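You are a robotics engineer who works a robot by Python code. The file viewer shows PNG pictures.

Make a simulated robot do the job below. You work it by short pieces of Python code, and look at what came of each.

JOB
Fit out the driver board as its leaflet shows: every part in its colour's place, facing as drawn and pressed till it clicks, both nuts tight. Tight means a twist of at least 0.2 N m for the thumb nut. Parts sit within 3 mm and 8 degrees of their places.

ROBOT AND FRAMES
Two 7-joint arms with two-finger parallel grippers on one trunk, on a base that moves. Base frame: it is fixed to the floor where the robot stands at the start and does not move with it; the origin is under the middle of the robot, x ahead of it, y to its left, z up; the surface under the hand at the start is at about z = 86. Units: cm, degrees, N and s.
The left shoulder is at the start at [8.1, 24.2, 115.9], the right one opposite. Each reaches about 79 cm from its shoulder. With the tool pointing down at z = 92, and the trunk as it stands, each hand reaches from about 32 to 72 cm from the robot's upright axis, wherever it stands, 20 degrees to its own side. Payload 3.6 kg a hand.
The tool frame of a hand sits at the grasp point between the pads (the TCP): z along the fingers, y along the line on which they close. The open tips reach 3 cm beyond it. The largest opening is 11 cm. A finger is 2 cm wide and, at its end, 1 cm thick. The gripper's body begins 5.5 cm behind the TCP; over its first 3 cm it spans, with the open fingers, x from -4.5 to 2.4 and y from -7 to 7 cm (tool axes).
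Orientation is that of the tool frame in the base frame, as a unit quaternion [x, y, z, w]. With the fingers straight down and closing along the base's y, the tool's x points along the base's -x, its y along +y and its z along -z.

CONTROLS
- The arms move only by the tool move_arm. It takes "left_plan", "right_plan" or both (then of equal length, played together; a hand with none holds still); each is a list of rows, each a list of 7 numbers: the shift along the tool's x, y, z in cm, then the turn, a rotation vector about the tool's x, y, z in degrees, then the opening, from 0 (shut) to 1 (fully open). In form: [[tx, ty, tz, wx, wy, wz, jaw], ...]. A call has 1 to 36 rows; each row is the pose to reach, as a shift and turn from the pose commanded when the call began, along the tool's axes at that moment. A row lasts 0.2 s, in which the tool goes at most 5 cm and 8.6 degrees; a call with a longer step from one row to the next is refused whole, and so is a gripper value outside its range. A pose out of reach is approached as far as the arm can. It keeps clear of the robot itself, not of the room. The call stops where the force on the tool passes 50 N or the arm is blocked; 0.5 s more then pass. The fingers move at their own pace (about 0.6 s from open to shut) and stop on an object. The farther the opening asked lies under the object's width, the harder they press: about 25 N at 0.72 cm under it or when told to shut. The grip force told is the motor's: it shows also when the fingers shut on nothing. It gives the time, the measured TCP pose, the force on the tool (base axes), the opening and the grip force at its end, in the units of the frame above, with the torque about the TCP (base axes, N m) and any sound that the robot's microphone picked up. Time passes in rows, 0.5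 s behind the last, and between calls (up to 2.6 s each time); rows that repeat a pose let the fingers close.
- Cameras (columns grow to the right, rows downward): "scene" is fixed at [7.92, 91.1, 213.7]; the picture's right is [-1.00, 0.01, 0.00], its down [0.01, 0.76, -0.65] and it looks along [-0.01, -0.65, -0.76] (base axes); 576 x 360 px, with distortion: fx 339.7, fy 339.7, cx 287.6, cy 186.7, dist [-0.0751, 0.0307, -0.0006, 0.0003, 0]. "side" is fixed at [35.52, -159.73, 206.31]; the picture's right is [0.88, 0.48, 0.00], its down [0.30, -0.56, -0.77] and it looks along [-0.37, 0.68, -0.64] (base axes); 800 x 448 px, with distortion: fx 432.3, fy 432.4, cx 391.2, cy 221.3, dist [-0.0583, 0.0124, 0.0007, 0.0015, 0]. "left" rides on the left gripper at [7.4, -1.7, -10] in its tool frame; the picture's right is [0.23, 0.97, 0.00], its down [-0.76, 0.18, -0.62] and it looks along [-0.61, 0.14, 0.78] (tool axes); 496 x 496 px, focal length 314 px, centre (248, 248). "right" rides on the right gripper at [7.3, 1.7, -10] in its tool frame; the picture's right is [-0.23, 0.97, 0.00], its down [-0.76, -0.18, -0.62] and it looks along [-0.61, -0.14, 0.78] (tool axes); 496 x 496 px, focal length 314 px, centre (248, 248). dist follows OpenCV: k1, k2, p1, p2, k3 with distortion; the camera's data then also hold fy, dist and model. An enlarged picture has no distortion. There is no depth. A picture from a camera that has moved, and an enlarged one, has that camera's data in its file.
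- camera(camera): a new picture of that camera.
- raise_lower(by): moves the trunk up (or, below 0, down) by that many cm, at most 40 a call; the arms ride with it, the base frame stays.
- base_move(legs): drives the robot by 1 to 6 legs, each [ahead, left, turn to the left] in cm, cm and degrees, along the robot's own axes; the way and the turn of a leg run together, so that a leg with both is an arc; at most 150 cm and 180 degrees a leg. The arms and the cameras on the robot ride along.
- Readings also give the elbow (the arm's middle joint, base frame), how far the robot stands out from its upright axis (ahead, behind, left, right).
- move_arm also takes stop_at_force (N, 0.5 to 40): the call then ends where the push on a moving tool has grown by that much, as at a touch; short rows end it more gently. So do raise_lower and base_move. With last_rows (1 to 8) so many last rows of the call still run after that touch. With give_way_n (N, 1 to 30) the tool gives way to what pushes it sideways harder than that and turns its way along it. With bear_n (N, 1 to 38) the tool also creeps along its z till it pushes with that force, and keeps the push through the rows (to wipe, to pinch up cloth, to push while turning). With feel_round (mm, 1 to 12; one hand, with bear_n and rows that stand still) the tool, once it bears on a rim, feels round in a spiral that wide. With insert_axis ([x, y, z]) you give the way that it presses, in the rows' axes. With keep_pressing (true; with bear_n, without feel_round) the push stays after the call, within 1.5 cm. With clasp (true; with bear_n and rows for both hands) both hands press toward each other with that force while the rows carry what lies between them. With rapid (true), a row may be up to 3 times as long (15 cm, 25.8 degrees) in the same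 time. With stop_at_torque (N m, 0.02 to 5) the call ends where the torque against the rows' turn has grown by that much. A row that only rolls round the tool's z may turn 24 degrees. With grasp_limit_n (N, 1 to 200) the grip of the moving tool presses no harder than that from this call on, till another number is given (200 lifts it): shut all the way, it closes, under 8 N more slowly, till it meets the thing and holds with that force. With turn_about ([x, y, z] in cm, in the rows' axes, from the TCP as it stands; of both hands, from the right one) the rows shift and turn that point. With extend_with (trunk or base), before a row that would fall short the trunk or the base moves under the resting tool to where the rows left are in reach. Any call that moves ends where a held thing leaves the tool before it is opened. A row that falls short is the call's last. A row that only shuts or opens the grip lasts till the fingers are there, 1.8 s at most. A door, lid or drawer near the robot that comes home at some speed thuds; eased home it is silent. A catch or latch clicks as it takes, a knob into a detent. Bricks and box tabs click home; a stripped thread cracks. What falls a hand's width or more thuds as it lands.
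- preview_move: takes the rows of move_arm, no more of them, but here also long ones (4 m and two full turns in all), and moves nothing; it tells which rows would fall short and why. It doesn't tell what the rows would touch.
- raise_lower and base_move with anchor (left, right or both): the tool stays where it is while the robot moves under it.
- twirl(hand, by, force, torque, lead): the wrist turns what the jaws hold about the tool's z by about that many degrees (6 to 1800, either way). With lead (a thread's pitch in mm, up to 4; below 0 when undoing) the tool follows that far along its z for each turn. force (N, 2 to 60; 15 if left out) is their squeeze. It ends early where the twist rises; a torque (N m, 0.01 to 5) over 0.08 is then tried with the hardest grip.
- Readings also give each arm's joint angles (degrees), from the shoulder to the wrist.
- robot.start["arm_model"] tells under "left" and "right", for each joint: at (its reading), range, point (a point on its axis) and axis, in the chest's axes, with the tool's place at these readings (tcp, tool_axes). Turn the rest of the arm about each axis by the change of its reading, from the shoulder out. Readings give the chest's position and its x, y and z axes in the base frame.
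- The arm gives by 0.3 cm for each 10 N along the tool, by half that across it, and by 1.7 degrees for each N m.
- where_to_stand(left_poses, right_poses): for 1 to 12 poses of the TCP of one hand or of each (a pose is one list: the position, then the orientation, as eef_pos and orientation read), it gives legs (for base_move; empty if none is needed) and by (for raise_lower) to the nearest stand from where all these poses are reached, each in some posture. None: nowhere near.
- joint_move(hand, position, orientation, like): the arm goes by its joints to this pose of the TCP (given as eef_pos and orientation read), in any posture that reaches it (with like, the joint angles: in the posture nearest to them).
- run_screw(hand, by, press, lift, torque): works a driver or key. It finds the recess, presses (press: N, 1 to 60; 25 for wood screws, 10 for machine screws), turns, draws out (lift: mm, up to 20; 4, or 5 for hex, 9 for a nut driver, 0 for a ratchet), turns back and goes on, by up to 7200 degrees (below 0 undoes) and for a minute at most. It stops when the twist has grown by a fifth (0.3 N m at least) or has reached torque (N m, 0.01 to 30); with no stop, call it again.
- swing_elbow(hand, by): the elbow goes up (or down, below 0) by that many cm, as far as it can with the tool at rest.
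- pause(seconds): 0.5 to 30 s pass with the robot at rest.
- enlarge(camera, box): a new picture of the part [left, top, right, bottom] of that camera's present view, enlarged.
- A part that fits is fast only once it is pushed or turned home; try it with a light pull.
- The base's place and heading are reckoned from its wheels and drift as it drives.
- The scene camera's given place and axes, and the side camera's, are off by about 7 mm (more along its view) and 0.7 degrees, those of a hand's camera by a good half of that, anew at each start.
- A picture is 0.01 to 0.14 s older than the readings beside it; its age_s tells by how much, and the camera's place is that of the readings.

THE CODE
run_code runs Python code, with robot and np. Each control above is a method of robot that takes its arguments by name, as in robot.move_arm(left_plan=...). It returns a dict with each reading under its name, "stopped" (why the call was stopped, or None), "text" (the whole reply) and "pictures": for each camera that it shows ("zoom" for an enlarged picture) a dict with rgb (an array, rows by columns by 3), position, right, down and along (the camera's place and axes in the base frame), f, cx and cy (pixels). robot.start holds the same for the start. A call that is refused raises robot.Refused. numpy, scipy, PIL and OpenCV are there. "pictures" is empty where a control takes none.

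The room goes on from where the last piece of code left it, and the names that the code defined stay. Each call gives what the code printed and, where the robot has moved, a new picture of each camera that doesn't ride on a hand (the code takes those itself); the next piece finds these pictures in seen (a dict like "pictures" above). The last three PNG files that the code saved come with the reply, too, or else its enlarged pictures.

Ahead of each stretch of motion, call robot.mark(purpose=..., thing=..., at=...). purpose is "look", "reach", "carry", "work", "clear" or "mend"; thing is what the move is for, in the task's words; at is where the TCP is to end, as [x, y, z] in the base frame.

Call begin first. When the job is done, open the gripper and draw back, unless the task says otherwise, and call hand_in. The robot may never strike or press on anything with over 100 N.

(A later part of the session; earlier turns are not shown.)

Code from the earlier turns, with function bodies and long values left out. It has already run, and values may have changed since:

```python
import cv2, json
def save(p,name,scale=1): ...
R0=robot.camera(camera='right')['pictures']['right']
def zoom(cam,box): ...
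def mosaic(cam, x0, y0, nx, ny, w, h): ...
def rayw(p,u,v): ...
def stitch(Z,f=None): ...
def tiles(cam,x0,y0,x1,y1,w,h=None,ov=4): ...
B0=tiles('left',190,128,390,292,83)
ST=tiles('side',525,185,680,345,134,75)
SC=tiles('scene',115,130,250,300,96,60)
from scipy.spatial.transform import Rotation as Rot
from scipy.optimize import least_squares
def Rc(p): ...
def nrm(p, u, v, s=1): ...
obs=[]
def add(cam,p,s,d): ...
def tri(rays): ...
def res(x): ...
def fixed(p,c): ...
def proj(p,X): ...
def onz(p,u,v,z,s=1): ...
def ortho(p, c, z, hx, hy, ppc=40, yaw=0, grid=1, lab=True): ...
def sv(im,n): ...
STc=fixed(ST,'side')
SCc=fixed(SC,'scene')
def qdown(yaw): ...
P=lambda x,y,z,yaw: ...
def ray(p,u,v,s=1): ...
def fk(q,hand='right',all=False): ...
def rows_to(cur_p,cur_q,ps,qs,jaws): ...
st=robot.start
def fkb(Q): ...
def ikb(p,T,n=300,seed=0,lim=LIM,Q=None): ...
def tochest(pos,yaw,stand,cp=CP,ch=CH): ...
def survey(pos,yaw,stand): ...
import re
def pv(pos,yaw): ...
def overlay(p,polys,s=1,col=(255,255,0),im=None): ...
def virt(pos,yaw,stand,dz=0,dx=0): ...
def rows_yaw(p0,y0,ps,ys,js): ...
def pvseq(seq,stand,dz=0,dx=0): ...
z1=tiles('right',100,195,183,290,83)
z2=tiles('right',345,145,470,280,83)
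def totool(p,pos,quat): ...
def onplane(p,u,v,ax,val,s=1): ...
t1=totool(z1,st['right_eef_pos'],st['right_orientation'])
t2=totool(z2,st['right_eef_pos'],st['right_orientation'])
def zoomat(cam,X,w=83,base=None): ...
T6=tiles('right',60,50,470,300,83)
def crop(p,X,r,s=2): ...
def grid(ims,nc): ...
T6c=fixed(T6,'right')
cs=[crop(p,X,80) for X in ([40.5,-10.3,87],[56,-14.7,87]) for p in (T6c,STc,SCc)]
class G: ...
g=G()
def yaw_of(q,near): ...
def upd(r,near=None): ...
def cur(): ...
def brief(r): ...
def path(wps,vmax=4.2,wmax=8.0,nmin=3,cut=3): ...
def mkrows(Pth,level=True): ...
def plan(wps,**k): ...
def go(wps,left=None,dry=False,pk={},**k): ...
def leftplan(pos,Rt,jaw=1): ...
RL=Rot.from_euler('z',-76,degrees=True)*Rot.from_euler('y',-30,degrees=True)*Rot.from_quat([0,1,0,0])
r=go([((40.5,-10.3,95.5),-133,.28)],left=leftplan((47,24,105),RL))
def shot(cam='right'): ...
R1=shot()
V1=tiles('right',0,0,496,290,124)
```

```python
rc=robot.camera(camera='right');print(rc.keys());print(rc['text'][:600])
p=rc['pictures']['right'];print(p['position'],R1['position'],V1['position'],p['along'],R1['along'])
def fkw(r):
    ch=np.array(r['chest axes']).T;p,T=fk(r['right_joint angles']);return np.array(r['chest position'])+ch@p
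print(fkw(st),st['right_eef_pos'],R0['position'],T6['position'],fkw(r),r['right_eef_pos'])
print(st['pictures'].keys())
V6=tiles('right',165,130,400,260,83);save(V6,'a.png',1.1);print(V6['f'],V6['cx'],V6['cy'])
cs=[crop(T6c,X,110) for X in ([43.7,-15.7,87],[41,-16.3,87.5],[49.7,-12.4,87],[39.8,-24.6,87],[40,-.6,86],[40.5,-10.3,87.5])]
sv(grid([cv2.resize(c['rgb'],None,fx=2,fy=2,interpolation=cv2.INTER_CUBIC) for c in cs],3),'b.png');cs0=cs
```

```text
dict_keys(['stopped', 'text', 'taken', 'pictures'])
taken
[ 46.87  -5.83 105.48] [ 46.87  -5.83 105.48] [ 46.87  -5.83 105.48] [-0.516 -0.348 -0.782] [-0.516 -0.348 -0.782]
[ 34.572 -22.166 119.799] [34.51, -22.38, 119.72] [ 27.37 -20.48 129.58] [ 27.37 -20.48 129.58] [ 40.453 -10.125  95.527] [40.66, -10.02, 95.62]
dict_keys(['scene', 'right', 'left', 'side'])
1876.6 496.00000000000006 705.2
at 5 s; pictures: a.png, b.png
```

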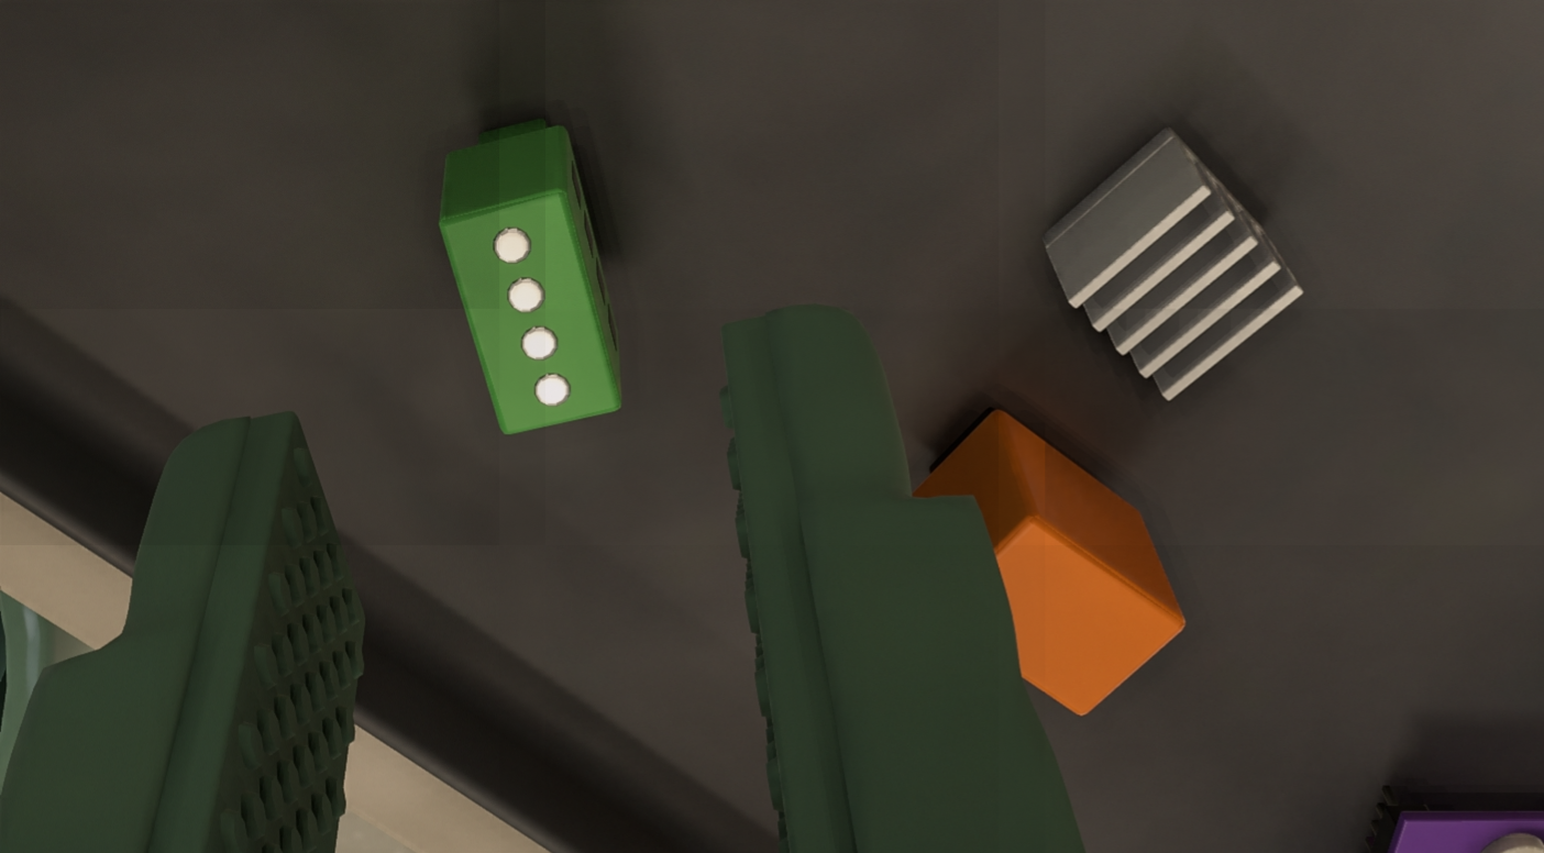

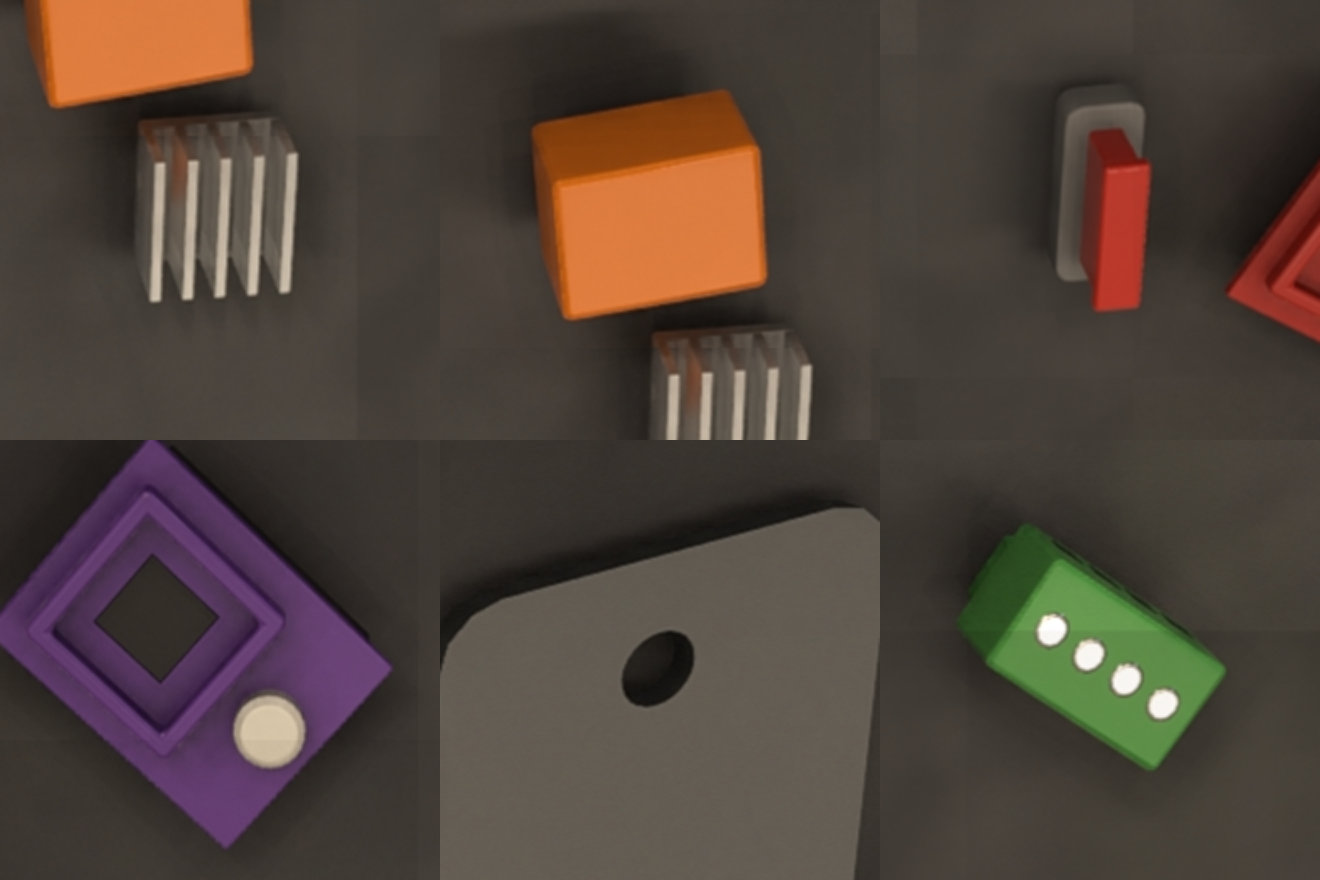

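```python
CN=np.array([7.3,1.7,-10.]);RN=Rc(dict(right=np.array([-0.2286,0.9735,0]),down=np.array([-0.7611,-0.1785,-0.6236]),along=np.array([-0.607,-0.1427,0.7818])))
def station(r,p):
    Rt=Rot.from_quat(r['right_orientation']);R2=Rot.from_matrix(Rc(p)@RN.T);Rm=Rot.concatenate([Rt,R2]).mean([1,1])
    ps=np.array([r['right_eef_pos'],np.asarray(p['position'])-Rm.apply(CN),fkw(r)])
    return dict(p=ps.mean(0),R=Rm.as_matrix(),ps=ps,dr=np.degrees((Rt.inv()*R2).as_rotvec()))
STN={'s0':station(st,T6),'s1':station(r,V1)};print(STN)
OB=[]  # (station or fixed cam, point, normalised)
def addo(sn,p,s,d,off=(0,0)):
    for k,(u,v) in d.items(): OB.append((sn,k,nrm(p,u-off[0],v-off[1],s)))
addo('s0',cs0[5],2,dict(g1a=(1051,630),g1b=(1089,655),g1c=(1127,679),g1d=(1163,704)),(880,440))
addo('s0',cs0[0],2,dict(hmm=(154,163),hmp=(298,152),hpp=(291,292),hpm=(150,302)))
addo('s0',cs0[1],2,dict(rmm=(555,182),rpp=(768,283),rpm=(566,320)),(440,0))
addo('s0',cs0[2],2,dict(fmm=(1104,166),fmp=(1150,161),fpp=(1139,307),fpm=(1094,311)),(880,0))
addo('s0',cs0[3],2,dict(kP=(269,733),py=(392,668),px=(226,848)),(0,440))
addo('s0',cs0[4],2,dict(h1=(658,668)),(440,440))
addo('s1',V6,1.1,dict(g1d=(512,245),g1c=(526,295),g1b=(539,343),g1a=(552,389),hpp=(1203,184),hpm=(1303,291),hmm=(1169,401),hmp=(1069,300),rpp=(1032,516),rpm=(1187,625),rmm=(1082,717)))
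addo('s1',V1,.8,dict(fpp=(1277,84),fpm=(1296,110),fmm=(1189,220),fmp=(1169,194),kP=(1266,840),py=(1212,812),px=(1327,813),h1=(314,253)))
for c,k,n in obs:
    if c=='right':
        if k not in('kP','h1'): OB.append(('s0',k,n))
    else: OB.append((c,k,n))
FT=[(nrm(z1,317,113,1.5),1,-1,11.03),(nrm(z1,455,378,1.5),-1,-1,11.03),(nrm(z2,106,124,1.2),1,1,11.03),(nrm(z2,107,385,1.2),-1,1,11.03),(nrm(V6,295,411,1.1),1,-1,3.05),(nrm(V6,722,325,1.1),1,1,3.05)]
FC={'left':B0,'scene':SC,'side':ST}
LEVEL=[['pFR','pFL','pBL','pBR'],['cFR','cFL','cBL','cBR','dB','dP','dY','dR'],['kB','kY','kP','kR'],['n1','n2'],['sR','sL'],['g1a','g1b','g1c','g1d'],['hmm','hmp','hpp','hpm'],['rmm','rpp','rpm'],['fmm','fmp','fpp','fpm'],['px','py']]
def runBA():
    pts=[k for k in dict.fromkeys(o[1] for o in OB) if sum(o[1]==k for o in OB)>1]
    vs=list(STN)+list(FC);nv=len(vs)
    def cam(v,x):
        d=x[8+6*vs.index(v):][:6];dR=Rot.from_rotvec(d[3:]).as_matrix()
        if v in FC: return FC[v]['position']+d[:3],dR@Rc(FC[v])
        Rt=dR@STN[v]['R'];return STN[v]['p']+d[:3]+Rt@(CN+x[:3]),Rt@Rot.from_rotvec(x[3:6]).as_matrix()@RN
    x0=np.zeros(8+6*nv);x0[6]=.97
    X0=[tri([(cam(v,x0)[0],cam(v,x0)[1]@np.r_[n,1]) for v,kk,n in OB if kk==k]) for k in pts]
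    def f(x):
        C={v:cam(v,x) for v in vs};X=x[8+6*nv:].reshape(-1,3);r=[]
        for v,k,n in OB:
            if k in pts: q=C[v][1].T@(X[pts.index(k)]-C[v][0]);r+=list((q[:2]/q[2]-n)/.0008)
        Rh=Rot.from_rotvec(x[3:6]).as_matrix()@RN
        for n,sx,sy,w in FT:
            q=Rh.T@(np.array([sx*x[6],sy*(w/2+x[7]),3])-CN-x[:3]);r+=list((q[:2]/q[2]-n)/.002)
        r+=list(RN.T@x[:3]/[.3,.3,.7])+list(x[3:6]/np.radians(.35))+[(x[6]-.97)/.04,(x[7]-.03)/.06]
        for i,v in enumerate(vs):
            sp,sr=(.07,.08) if v in STN else ((.35,.35) if v=='left' else (.6,.6))
            r+=list(x[8+6*i:11+6*i]/sp)+list(x[11+6*i:14+6*i]/np.radians(sr))
        for gp in LEVEL:
            zs=np.array([X[pts.index(k),2] for k in gp if k in pts]);r+=list((zs-zs.mean())/.02)
        return np.array(r)
    s=least_squares(f,np.r_[x0,np.concatenate(X0)],loss='soft_l1',f_scale=2)
    cov=np.linalg.inv(s.jac.T@s.jac);x=s.x
    print('rms',np.sqrt(np.mean(s.fun**2)),'cam',CN+x[:3],'in cam axes',RN.T@x[:3],'+-',np.sqrt(np.diag(cov))[:3],'rot',np.degrees(x[3:6]),'+-',np.degrees(np.sqrt(np.diag(cov))[3:6]),x[6:8])
    for i,v in enumerate(vs): print(v,x[8+6*i:11+6*i],np.degrees(x[11+6*i:14+6*i]))
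    g.HC=CN+x[:3];g.HR=Rot.from_rotvec(x[3:6]).as_matrix()@RN
    g.cams={v:cam(v,x) for v in vs};g.bax=x;g.vs=vs
    return {k:x[8+6*nv+3*i:][:3] for i,k in enumerate(pts)}
XB=runBA()
for k in XB: print(k,XB[k],end='; ')
```

```text
{'s0': {'p': array([ 34.581, -22.24 , 119.697]), 'R': array([[-1.   , -0.001, -0.001],
       [-0.001,  1.   ,  0.   ],
       [ 0.001,  0.   , -1.   ]]), 'ps': array([[ 34.51 , -22.38 , 119.72 ],
       [ 34.662, -22.172, 119.573],
       [ 34.572, -22.166, 119.799]]), 'dr': array([-0.018,  0.111, -0.099])}, 's1': {'p': array([ 40.593, -10.053,  95.539]), 'R': array([[ 0.684,  0.729,  0.003],
       [ 0.729, -0.684, -0.002],
       [ 0.   ,  0.004, -1.   ]]), 'ps': array([[ 40.66 , -10.02 ,  95.62 ],
       [ 40.666, -10.014,  95.471],
       [ 40.453, -10.125,  95.527]]), 'dr': array([-0.117, -0.072, -0.125])}}
rms 0.3207465740045342 cam [  7.907   1.952 -10.764] in cam axes [ 0.107 -0.031 -1.002] +- [0.069 0.044 0.073] rot [ 0.305 -0.103 -0.45 ] +- [0.116 0.162 0.14 ] [0.971 0.076]
s0 [ 0.004 -0.006  0.017] [ 0.006 -0.005 -0.042]
s1 [-0.003  0.005 -0.035] [0.007 0.01  0.033]
left [-0.165 -0.028  0.596] [ 0.203 -0.024 -0.143]
scene [ 0.205 -0.072 -0.258] [ 0.738 -0.11   0.315]
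side [0.177 0.251 0.22 ] [-0.237 -0.014  0.13 ]
g1a [ 39.638 -10.883  88.677]; g1b [ 39.968 -10.51   88.68 ]; g1c [ 40.302 -10.137  88.681]; g1d [40.638 -9.763 88.68 ]; hmm [ 42.597 -16.35   87.763]; hmp [ 42.841 -14.76   87.763]; hpp [ 44.414 -14.983  87.767]; hpm [ 44.183 -16.57   87.762]; rmm [ 39.794 -17.425  89.151]; rpp [ 41.322 -15.331  89.158]; rpm [ 41.243 -17.492  89.154]; fmm [ 48.522 -12.364  88.141]; fmp [ 48.593 -11.831  88.141]; fpp [ 50.468 -12.082  88.15 ]; fpm [ 50.419 -12.582  88.143]; kP [ 40.408 -24.24   87.79 ]; py [ 40.138 -22.759  87.463]; px [ 41.697 -25.077  87.472]; h1 [39.722 -0.664 86.758]; pFR [54.853 15.691 86.756]; pFL [58.09  39.336 86.755]; pBL [73.839 37.238 86.755]; pBR [70.534 13.505 86.756]; cFR [56.089 17.991 87.585]; cFL [58.695 36.783 87.586]; cBL [72.569 34.958 87.588]; cBR [69.985 16.09  87.587]; dB [62.268 20.049 87.586]; dP [62.875 24.412 87.585]; dY [63.469 28.788 87.585]; dR [64.088 33.141 87.585]; sR [62.896 15.824 92.836]; sL [65.828 37.051 92.832]; kB [ 36.745 -41.167  87.788]; kY [ 38.98  -29.236  87.789]; kR [51.667 -7.557 87.788]; n1 [ 51.53  -30.83   87.658]; n2 [ 57.894 -19.09   87.656];
at 5 s; pictures: none, as the robot has not moved
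```

```python
def fuse(r):
    p=robot.camera(camera='right')['pictures']['right'];s=station(r,p);g.st=s;g.p=s['p'].copy();g.R=s['R'];g.base=p
    g.yaw=yaw_of(Rot.from_matrix(g.R).as_quat(),g.yaw)
def upd(r,near=None):
    g.r=r;g.yaw=yaw_of(r['right_orientation'],g.yaw if near is None else near);fuse(r);g.log.append({k:v for k,v in r.items() if k!='pictures'});return r
def cur(): return g.p.copy()
def cal(p):
    q=dict(p);R=g.R@g.HR;q.update(position=g.p+g.R@g.HC,right=R[:,0],down=R[:,1],along=R[:,2]);return q
def brief(r):
    ex=[l for l in r['text'].split('\n') if not re.match(r'(left_|right_|t:|trunk|robot x|stands|chest|left joints|right joints)',l)]
    print('t',r['t'],'pos',g.p.round(2),'yaw %.2f'%g.yaw,'tilt',np.degrees(g.R[:2,2]).round(2),'F',r['right_ft_force'],'M',r['right_moment'],'w',r['right_width'],'grip',r['right_finger_force'],'j',np.round(r['right_joint angles']).astype(int).tolist(),'elb z',r['right_elbow'][2],'stop',r['stopped'],ex)
def mkrows(Pth,level=True):
    R0=Rot.from_matrix(g.R);Rv=Rot.from_quat(qdown(g.yaw));out=[]
    tilt=np.degrees((R0.inv()*Rv).as_rotvec());lv=level and np.linalg.norm(tilt)>.4 and abs(Pth[-1][3]-g.yaw)<170
    Ru=R0 if np.linalg.norm(tilt)>.4 else Rv
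    for k,w in enumerate(Pth):
        rv=np.array([0,0,-(w[3]-g.yaw)])
        if lv: rv=np.degrees((Rot.from_rotvec(np.radians(tilt)*min(1,(k+1)/3))*Rot.from_rotvec(np.radians(rv))).as_rotvec())
        out.append(list(map(float,np.r_[Ru.inv().apply(w[:3]-g.p),rv,np.clip(w[4],0,1)])))
    return out
def go(wps,left=None,dry=False,pk={},tail=(),head=(),level=True,**k):
    Pth=plan(wps,**pk)
    for j in tail: Pth=np.vstack([Pth,np.r_[Pth[-1][:4],j]])
    if len(head): Pth=np.vstack([[np.r_[g.p,g.yaw,j] for j in head],Pth])
    rows=mkrows(Pth,level)
    t=robot.preview_move(right_plan=rows,**({'left_plan':left(len(rows))} if left else {}))['text']
    if dry or 'every row is in reach' not in t: print(len(rows),'rows;',t);return None
    r=robot.move_arm(right_plan=rows,**({'left_plan':left(len(rows))} if left else {}),**k)
    g.jaw=float(Pth[-1][4]);upd(r,Pth[-1][3]);brief(r);return r
upd(r)
G1=np.mean([XB[k] for k in('g1a','g1b','g1c','g1d')],0)
robot.mark(purpose='reach',thing='first green terminal block',at=[G1[0],G1[1],90.6])
r=go([((G1[0],G1[1],93.3),-131.8,.22),((G1[0],G1[1],90.6),-131.8,.2)],pk=dict(vmax=1.6),tail=(.2,0))
def look(X,w=150,t=83):
    u,v=proj(cal(g.base),X);x0=int(np.clip(u-w/2,0,496-w));y0=int(np.clip(v-w/2,0,496-w))
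    return cal(tiles('right',x0,y0,x0+w,y0+w,t))
V2=look(G1);save(V2,'a.png',1);V2w=cal(tiles('right',0,0,496,290,124));save(V2w,'b.png',.6);STN['s2']=g.st
```

```text
t 7.0 pos [ 40.13 -10.47  90.57] yaw -131.61 tilt [-0.04  0.21] F [-0.9, -0.1, 0.6] M [0.02, -0.03, 0.03] w 1.12 grip 24.9 j [80, 33, -80, 120, -146, 120, -5] elb z 106.47 stop None []
at 7 s; pictures: scene, side, a.png, b.png
```

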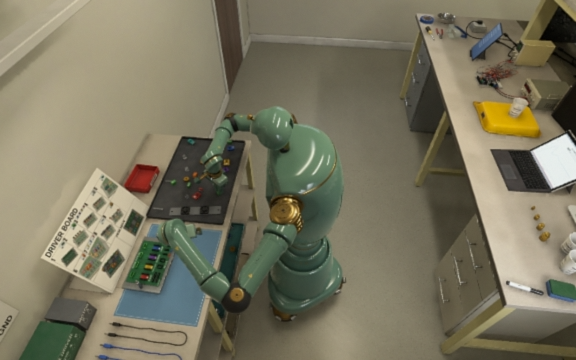

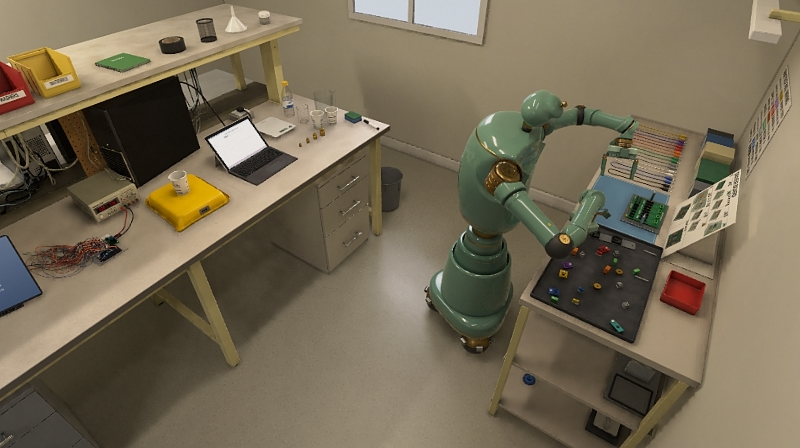

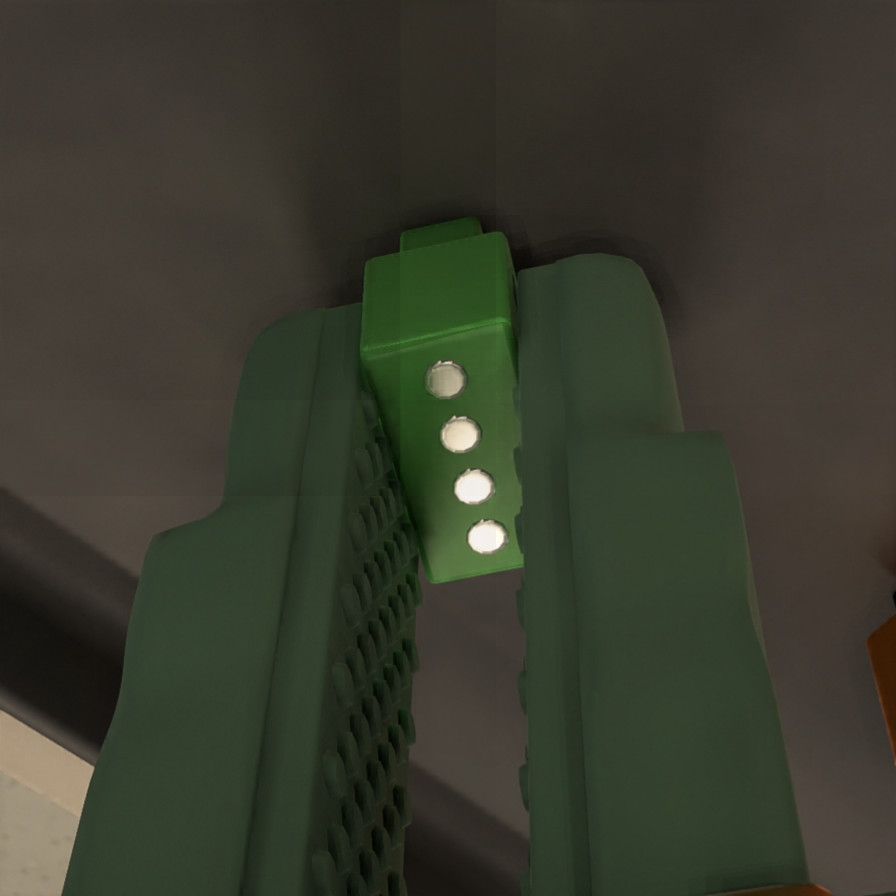

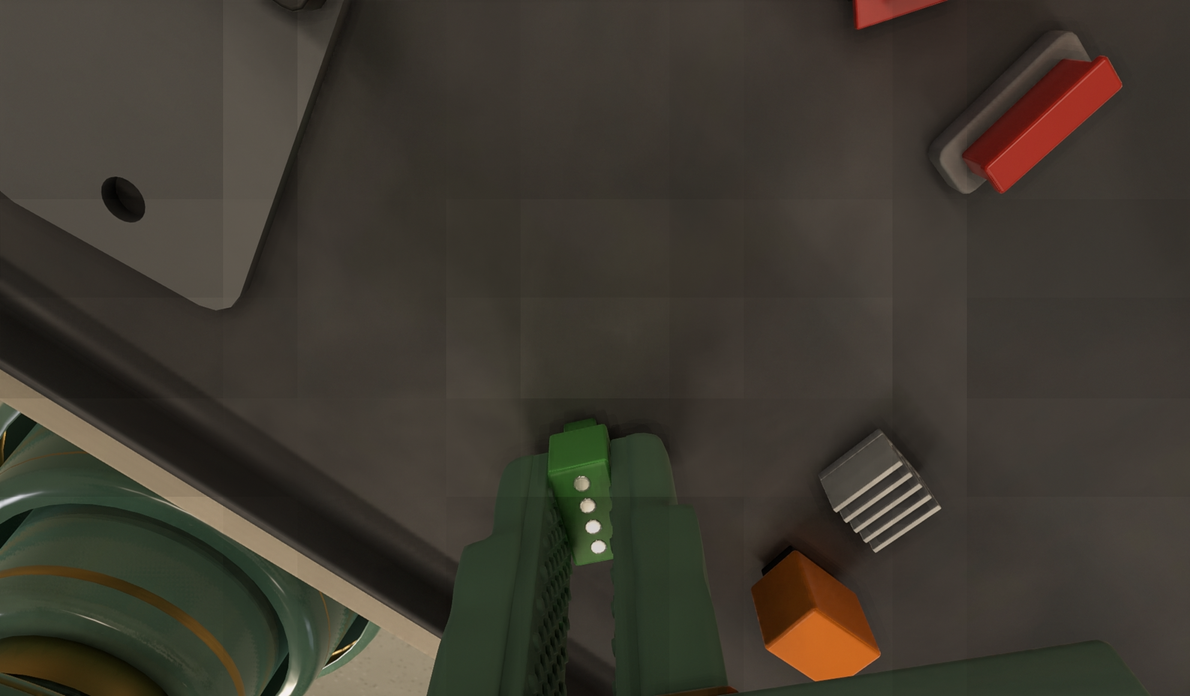

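```python
addo('s2',V2w,.6,dict(hpp=(899,462),hpm=(942,508),hmm=(877,553),hmp=(834,507),rpp=(814,608),rpm=(881,655),fpp=(1105,56),fpm=(1123,86),fmm=(1003,194),fmp=(984,166),h1=(123,199)))
FT.append((nrm(V2,517,270),1,1,1.12))
XB=runBA()
def tcam(p):
    q=dict(p);q.update(position=g.HC,right=g.HR[:,0],down=g.HR[:,1],along=g.HR[:,2]);return q
c,Rr=g.cams['s2'];Rt=Rr@g.HR.T;pt=c-Rt@g.HC;print(pt,np.degrees(Rt[:2,2]))
zs=pt[2]-XB['g1a'][2];print('screw z in tool',zs)
tc=tcam(V2)
sc=np.array([onplane(tc,u,v,2,zs) for u,v in ((447,380),(461,434),(474,487),(487,537))]);print(sc,sc.mean(0))
print('top',[onplane(tc,u,v,2,zs+.06) for u,v in ((360,352),(512,318),(432,584))])
print('end face',[onplane(tc,u,v,0,sc[:,0].mean()+1.15) for u,v in ((360,352),(512,318),(365,261),(506,230))])
print('tongue',[onplane(tc,u,v,0,sc[:,0].mean()+.97) for u,v in ((401,232),(479,216))])
print('finger profile',[onplane(tc,u,v,0,1.0) for u,v in ((517,270),(555,263),(610,254),(643,268),(663,320),(682,431),(722,433),(745,530),(765,660),(805,880))])
```

```text
rms 0.41021290954580586 cam [  7.891   1.957 -10.766] in cam axes [ 0.115 -0.018 -0.995] +- [0.06  0.043 0.062] rot [ 0.32  -0.057 -0.433] +- [0.11  0.148 0.139] [0.972 0.075]
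s0 [ 0.01  -0.011  0.022] [ 0.002 -0.006 -0.038]
s1 [-0.022 -0.02  -0.024] [-0.018  0.029  0.073]
s2 [ 0.013  0.031 -0.015] [ 0.026 -0.023 -0.042]
left [-0.18 -0.05  0.6 ] [ 0.196 -0.02  -0.147]
scene [ 0.217 -0.122 -0.272] [ 0.738 -0.102  0.314]
side [0.183 0.253 0.206] [-0.235 -0.002  0.13 ]
[ 40.148 -10.435  90.553] [-0.02   0.238]
screw z in tool 1.8553480134875855
[[ 0.766  0.026  1.855]
 [ 0.268  0.021  1.855]
 [-0.24   0.01   1.855]
 [-0.74   0.005  1.855]] [0.014 0.016 1.855]
top [array([ 1.117, -0.577,  1.915]), array([1.148, 0.621, 1.915]), array([-1.15 , -0.56 ,  1.915])]
end face [array([ 1.164, -0.559,  1.828]), array([1.164, 0.624, 1.885]), array([ 1.164, -0.603,  3.351]), array([1.164, 0.587, 3.385])]
tongue [array([ 0.984, -0.373,  4.142]), array([0.984, 0.317, 4.137])]
finger profile [array([1.   , 0.64 , 2.971]), array([1.   , 0.951, 2.959]), array([1.   , 1.397, 2.922]), array([1.   , 1.641, 2.576]), array([1.   , 1.736, 1.701]), array([1.   , 1.753, 0.141]), array([1.   , 2.015, 0.024]), array([ 1.   ,  2.049, -1.125]), array([ 1.   ,  2.026, -2.414]), array([ 1.   ,  2.026, -4.162])]
at 7 s; pictures: none, as the robot has not moved
```

```python
robot.mark(purpose='carry',thing='first green terminal block',at=[65,28,100])
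r=go([((g.p[0],g.p[1],95),g.yaw,0),((54,-10,100),-110,0)])
r=robot.base_move(legs=[[12.7,25.4,12]]);upd(r,-98);brief(r);print(r['robot x, y, heading'],r['chest position'],r['stands out'])
V3=cal(tiles('right',0,0,496,300,124));save(V3,'a.png',.8);STN3=g.st
L3=shot('left');save(L3,'b.png',1.5)
```

```text
t 8.9 pos [ 54.05 -10.01  99.96] yaw -110.13 tilt [0.17 0.1 ] F [0.2, -0.3, -0.2] M [0.02, -0.02, 0.02] w 1.11 grip 25.1 j [98, 23, -82, 85, -133, 120, -49] elb z 115.32 stop None []
t 11.5 pos [64.84 27.67 99.84] yaw -98.18 tilt [0.01 0.05] F [-0.3, -0.3, 0.5] M [0.0, -0.02, 0.03] w 1.11 grip 25.5 j [98, 23, -82, 85, -133, 120, -49] elb z 115.51 stop None []
[10.14, 26.2, 11.5] [16.01, 27.56, 116.2] [60.6, 31.0, 58.7, 40.6]
at 12 s; pictures: scene, side, a.png, b.png
```

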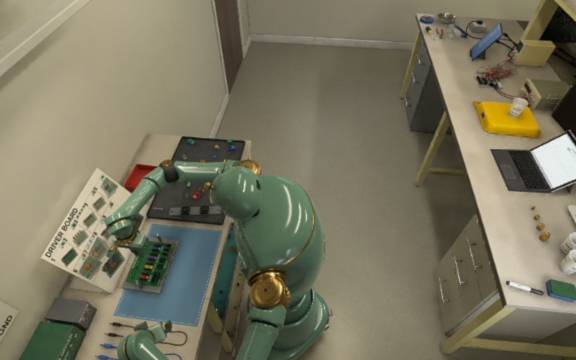

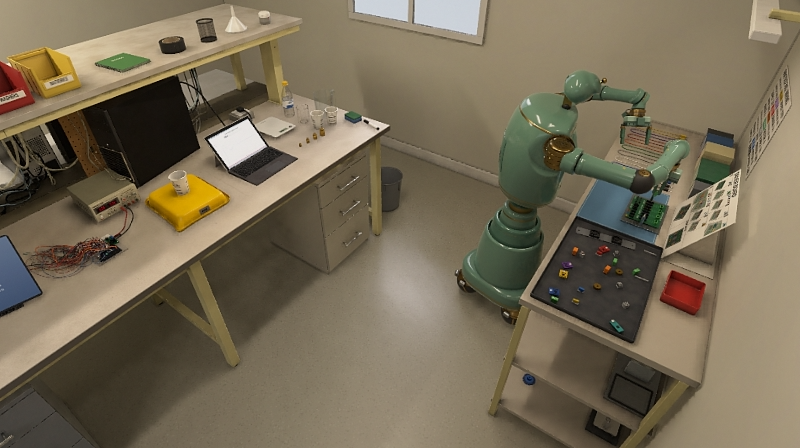

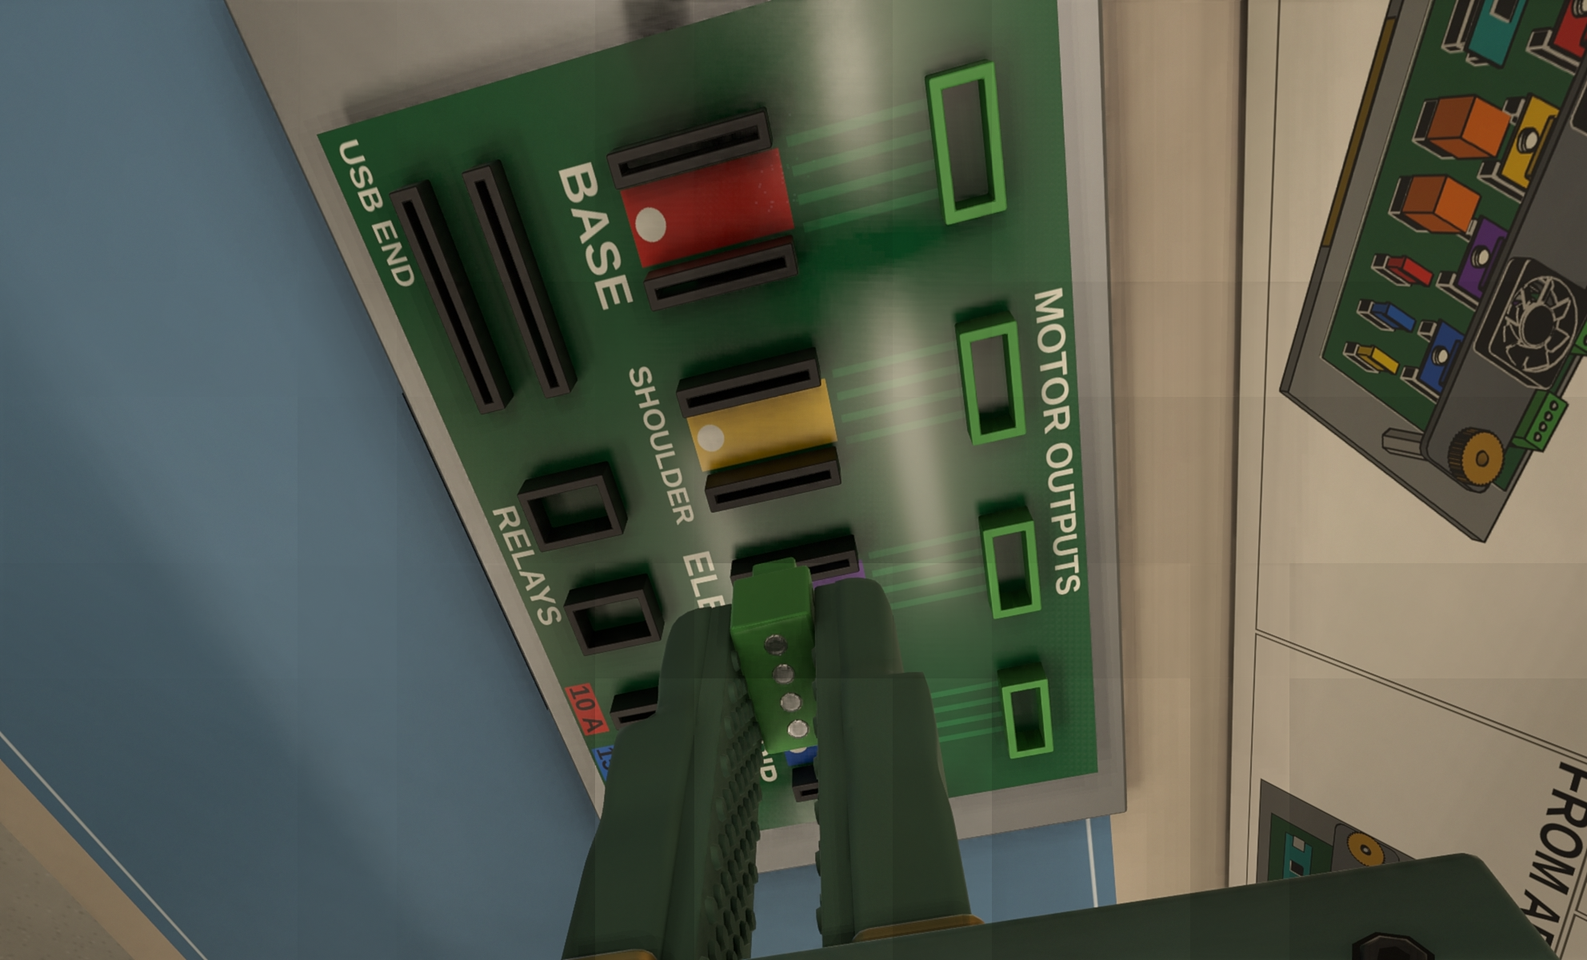

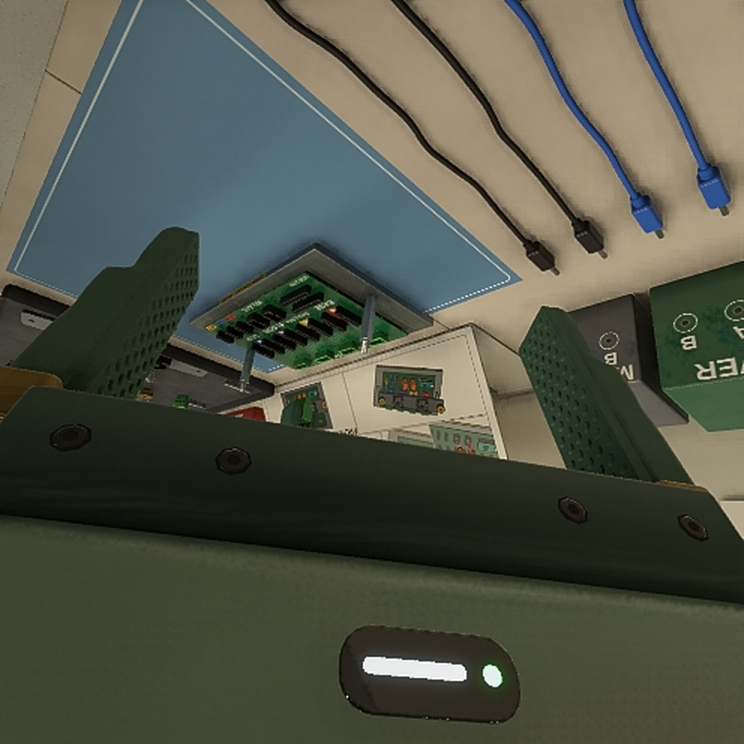

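```python
from scipy.ndimage import map_coordinates,gaussian_filter
def rect(cx,cy,z,lx,ly,pol=0,step=.12,sides=(0,1,2,3),n=None):
    c=np.array([[1,-1],[1,1],[-1,1],[-1,-1],[1,-1]])*[lx/2,ly/2]+[cx,cy];out=[]
    for i in sides:  # 0:+x 1:+y 2:-x 3:-y ; rows: point, tangent, inward, polarity
        a,b=c[i],c[i+1];k=n[i%2] if n else 8;t=(b-a)/np.linalg.norm(b-a)
        s=np.linspace(.13,.87,k)[:,None];p=a+(b-a)*s
        out.append(np.c_[p,np.full(k,z),np.tile([t[0],t[1],0,-t[1],t[0],0,pol],(k,1))])
    return np.vstack(out)
def circ(cx,cy,z,r,pol=0,k=16):
    th=np.arange(k)*2*np.pi/k;c,s=np.cos(th),np.sin(th);o=np.zeros(k)
    return np.c_[cx+r*c,cy+r*s,o+z,-s,c,o,-c,-s,o,o+pol]
def xf(E,R,t):
    return np.c_[E[:,:3]@R.T+t,E[:,3:6]@R.T,E[:,6:9]@R.T,E[:,9]]
def Rz(d): return Rot.from_euler('z',d,degrees=True).as_matrix()
def prep(p):
    if '_g' not in p or p['_g'].shape[:2]!=p['rgb'].shape[:2]: p['_g']=np.stack([gaussian_filter(np.sqrt(p['rgb'][...,c].astype(np.float32)+4)*16,.8) for c in range(3)],-1)
    return p['_g']
def search(p,E,w,mask=None,thr=1.2):
    I=prep(p);uv=proj(p,E[:,:3]);t=proj(p,E[:,:3]+.01*E[:,3:6])-uv;t/=np.linalg.norm(t,axis=1)[:,None]
    n=np.c_[-t[:,1],t[:,0]];n*=np.sign(((proj(p,E[:,:3]+.01*E[:,6:9])-uv)*n).sum(1)+1e-12)[:,None]
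    d=np.arange(-w-1,w+1.01,.5);pr=0
    for o in (-2,0,2):
        q=uv[:,None]+d[None,:,None]*n[:,None]+o*t[:,None]
        pr=pr+np.stack([map_coordinates(I[...,c],[q[...,1],q[...,0]],order=1,mode='nearest') for c in range(3)],-1)/3
    gr=pr[:,2:]-pr[:,:-2];dd=d[1:-1];mag=np.linalg.norm(gr,axis=2)/1.73;sg=np.sign(gr.sum(2));pol=E[:,9:10]
    mag=np.where((pol!=0)&(sg!=pol),0,mag)
    pk=np.zeros_like(mag,bool);pk[:,1:-1]=(mag[:,1:-1]>=mag[:,:-2])&(mag[:,1:-1]>mag[:,2:])
    scv=np.where(pk,np.sqrt(mag)*np.exp(-.5*(dd/(.8*w))**2),0);i=scv.argmax(1).clip(1,len(dd)-2);k=np.arange(len(E))
    a,b,c=mag[k,i-1],mag[k,i],mag[k,i+1];off=dd[i]+.25*(a-c)/np.minimum(a-2*b+c,-1e-6)
    Hh,Ww=I.shape[:2];ok=(scv.max(1)>0)&(b>thr)&(uv[:,0]>w+3)&(uv[:,0]<Ww-w-3)&(uv[:,1]>w+3)&(uv[:,1]<Hh-w-3)
    ok&=((E[:,:3]-p['position'])@np.asarray(p['along']))>1
    if mask is not None: ok&=mask[uv[:,1].clip(0,Hh-1).astype(int),uv[:,0].clip(0,Ww-1).astype(int)]==0
    return uv+off[:,None]*n,n,ok
def efit(fn,x0,prior=None,ws=(10,6,4,3,2.5),masks=None,verbose=True,fs=.7):
    # fn(x)->list of (picture, edges in the picture's frame)
    x=np.array(x0,float)
    for w in ws:
        M=[search(p,E,w,masks[i] if masks else None) for i,(p,E) in enumerate(fn(x))]
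        def f(x):
            r=[((proj(p,E[m[2],:3])-m[0][m[2]])*m[1][m[2]]).sum(1) for (p,E),m in zip(fn(x),M)]
            return np.concatenate(r+([prior(x)] if prior else []))
        s=least_squares(f,x,loss='cauchy',f_scale=max(fs,w/4),x_scale='jac',max_nfev=30);x=s.x
    g.fitinfo=(int(sum(m[2].sum() for m in M)),float(np.median(abs(s.fun))))
    if verbose: print('edges',[int(m[2].sum()) for m in M],'med px %.2f'%np.median(abs(s.fun)))
    return x
def draw(p,E,s=1,im=None,col=(255,0,255)):
    if im is None: im=cv2.resize(p['rgb'],None,fx=s,fy=s,interpolation=cv2.INTER_CUBIC if s>1 else cv2.INTER_AREA)
    a=(proj(p,E[:,:3]-.02*E[:,3:6])+.5)*s-.5;b=(proj(p,E[:,:3]+.02*E[:,3:6])+.5)*s-.5
    for u,v in zip(a,b):
        if abs(u).max()<1e4: cv2.line(im,tuple(np.round(u*16).astype(int).tolist()),tuple(np.round(v*16).astype(int).tolist()),col,1,cv2.LINE_AA,4)
    return im
def boxpts(x0,x1,y0,y1,z0,z1): return np.array([[x,y,z] for x in(x0,x1) for y in(y0,y1) for z in(z0,z1)],float)
def hullmask(p,boxes,m=None,dil=5):
    if m is None: m=np.zeros(p['rgb'].shape[:2],np.uint8)
    for B in boxes:
        h=cv2.convexHull(np.clip(proj(p,B),-2e4,2e4).astype(np.int32));cv2.fillConvexPoly(m,h,1);cv2.polylines(m,[h],True,1,2*dil)
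    return m
def handmask(p,w=None,extra=(),dil=5):
    w=(g.r['right_width'] if w is None else w)/2;t=tcam(p);B=[]
    for s in(1,-1): B+=[boxpts(-1,1,s*w,s*(w+1.22),0,3),boxpts(-1,1,s*w,s*(w+1.5),-6,.15)]
    m=hullmask(t,B+list(extra),dil=dil)
    a=np.array([[0,333],[496,257],[496,496],[0,496]],float);a=(a-248)/314*p['f']+[p['cx'],p['cy']]
    cv2.fillConvexPoly(m,a.astype(np.int32),1);return m
BP=dict(aT=4.9,pT=4.4,hT=.8,Tox=1.18,Toy=2.38,Tix=.78,Tiy=1.98,aM=-.3,oM=1.1,hM=.85,Mox=3.1,Moy=.55,Mix=2.75,Miy=.2,aC=-5.05,bC=6.4,oC=.75,Coy=4.3,Ciy=3.95,hC=.85,aR=-5.0,bR1=1.7,bR2=-1.25,Rox=2.0,Roy=1.45,Rix=1.65,Riy=1.1,hR=.85,aF=-5.0,bF=-6.2,pF=2.1,Fox=2.0,Foy=.55,Fix=1.65,Fiy=.2,hF=.85,aD=-1.25,rD=.3,Pb=19.)
def bparts(P_):
    b=G();b.__dict__.update(P_);E={}
    E['pcb']=rect(0,0,0,14,b.Pb,0,n=(40,30))
    for i,k in enumerate((1.5,.5,-.5,-1.5)):
        y=k*b.pT
        E['T%d'%i]=np.vstack([rect(b.aT,y,b.hT,b.Tox,b.Toy,1,n=(10,5)),rect(b.aT,y,b.hT,b.Tix,b.Tiy,-1,n=(10,5))])
        E['M%d'%i]=np.vstack([np.vstack([rect(b.aM,y+s*b.oM,b.hM,b.Mox,b.Moy,0,n=(3,10)),rect(b.aM,y+s*b.oM,b.hM,b.Mix,b.Miy,-1,n=(2,10))]) for s in(1,-1)])
        E['D%d'%i]=circ(b.aD,y,0,b.rD,1)
    E['C']=np.vstack([np.vstack([rect(b.aC+s*b.oC,b.bC,b.hC,b.Moy,b.Coy,0,n=(12,3)),rect(b.aC+s*b.oC,b.bC,b.hC,b.Miy,b.Ciy,-1,n=(12,2))]) for s in(1,-1)])
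    for i,y in enumerate((b.bR1,b.bR2)): E['R%d'%i]=np.vstack([rect(b.aR,y,b.hR,b.Rox,b.Roy,0,n=(6,8)),rect(b.aR,y,b.hR,b.Rix,b.Riy,-1,n=(6,8))])
    for i in range(3):
        y=b.bF+(1-i)*b.pF;E['F%d'%i]=np.vstack([rect(b.aF,y,b.hF,b.Fox,b.Foy,0,n=(3,8)),rect(b.aF,y,b.hF,b.Fix,b.Fiy,-1,n=(2,8))])
    return E
def pnp(p,pairs,R0,t0):
    f=lambda x:np.concatenate([proj(p,Rot.from_rotvec(x[3:]).as_matrix()@R0@np.array(X)+t0+x[:3])-uv for X,uv in pairs])
    s=least_squares(f,np.zeros(6));print('pnp',np.abs(s.fun).max());return Rot.from_rotvec(s.x[3:]).as_matrix()@R0,t0+s.x[:3]
bc=np.mean([XB[k] for k in('cFR','cFL','cBL','cBR')],0);print(bc)
u=lambda a,b,s:(np.array([a,b])+.5)/s-.5
pB0=pnp(B0,[((-7,-9.5,0),u(434,209,1.3)),((-7,9.5,0),u(1379,557,1.3)),((7,9.5,0),u(1017,1078,1.3)),((7,-9.5,0),u(191,832,1.3))],Rz(-7.9),bc)
for k,uv in dict(dB=(468,545),dR=(1087,753)).items(): print(pB0[0].T@(onz(dict(B0,position=pB0[0].T@(B0['position']-pB0[1]),right=pB0[0].T@B0['right'],down=pB0[0].T@B0['down'],along=pB0[0].T@B0['along']),*uv,0,1.3)@pB0[0].T))
pV3=pnp(V3,[((-7,9.5,0),u(317,134,.8)),((7,-9.5,0),u(1098,772,.8)),((-1.2,6.6,0),u(651,225,.8)),((-1.2,2.2,0),u(711,438,.8)),((4.9+.59,6.6+1.19,.8),u(993,62,.8))],Rz(-7.9),bc);print(pV3)
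Eb=np.vstack(list(bparts(BP).values()))
sv(draw(B0,xf(Eb,*pB0),1.2),'a.png');sv(draw(V3,xf(Eb,*pV3),.8)[:,250:1200],'b.png')
```

```text
[64.309 26.423 87.599]
pnp 1.1189664060163977
[-1.16  -6.619 -0.   ]
[-1.152  6.597 -0.   ]
pnp 3.821111465326794
(array([[ 0.99 ,  0.141, -0.012],
       [-0.141,  0.99 , -0.018],
       [ 0.009,  0.019,  1.   ]]), array([64.124, 26.128, 87.777]))
at 12 s; pictures: a.png, b.png
```

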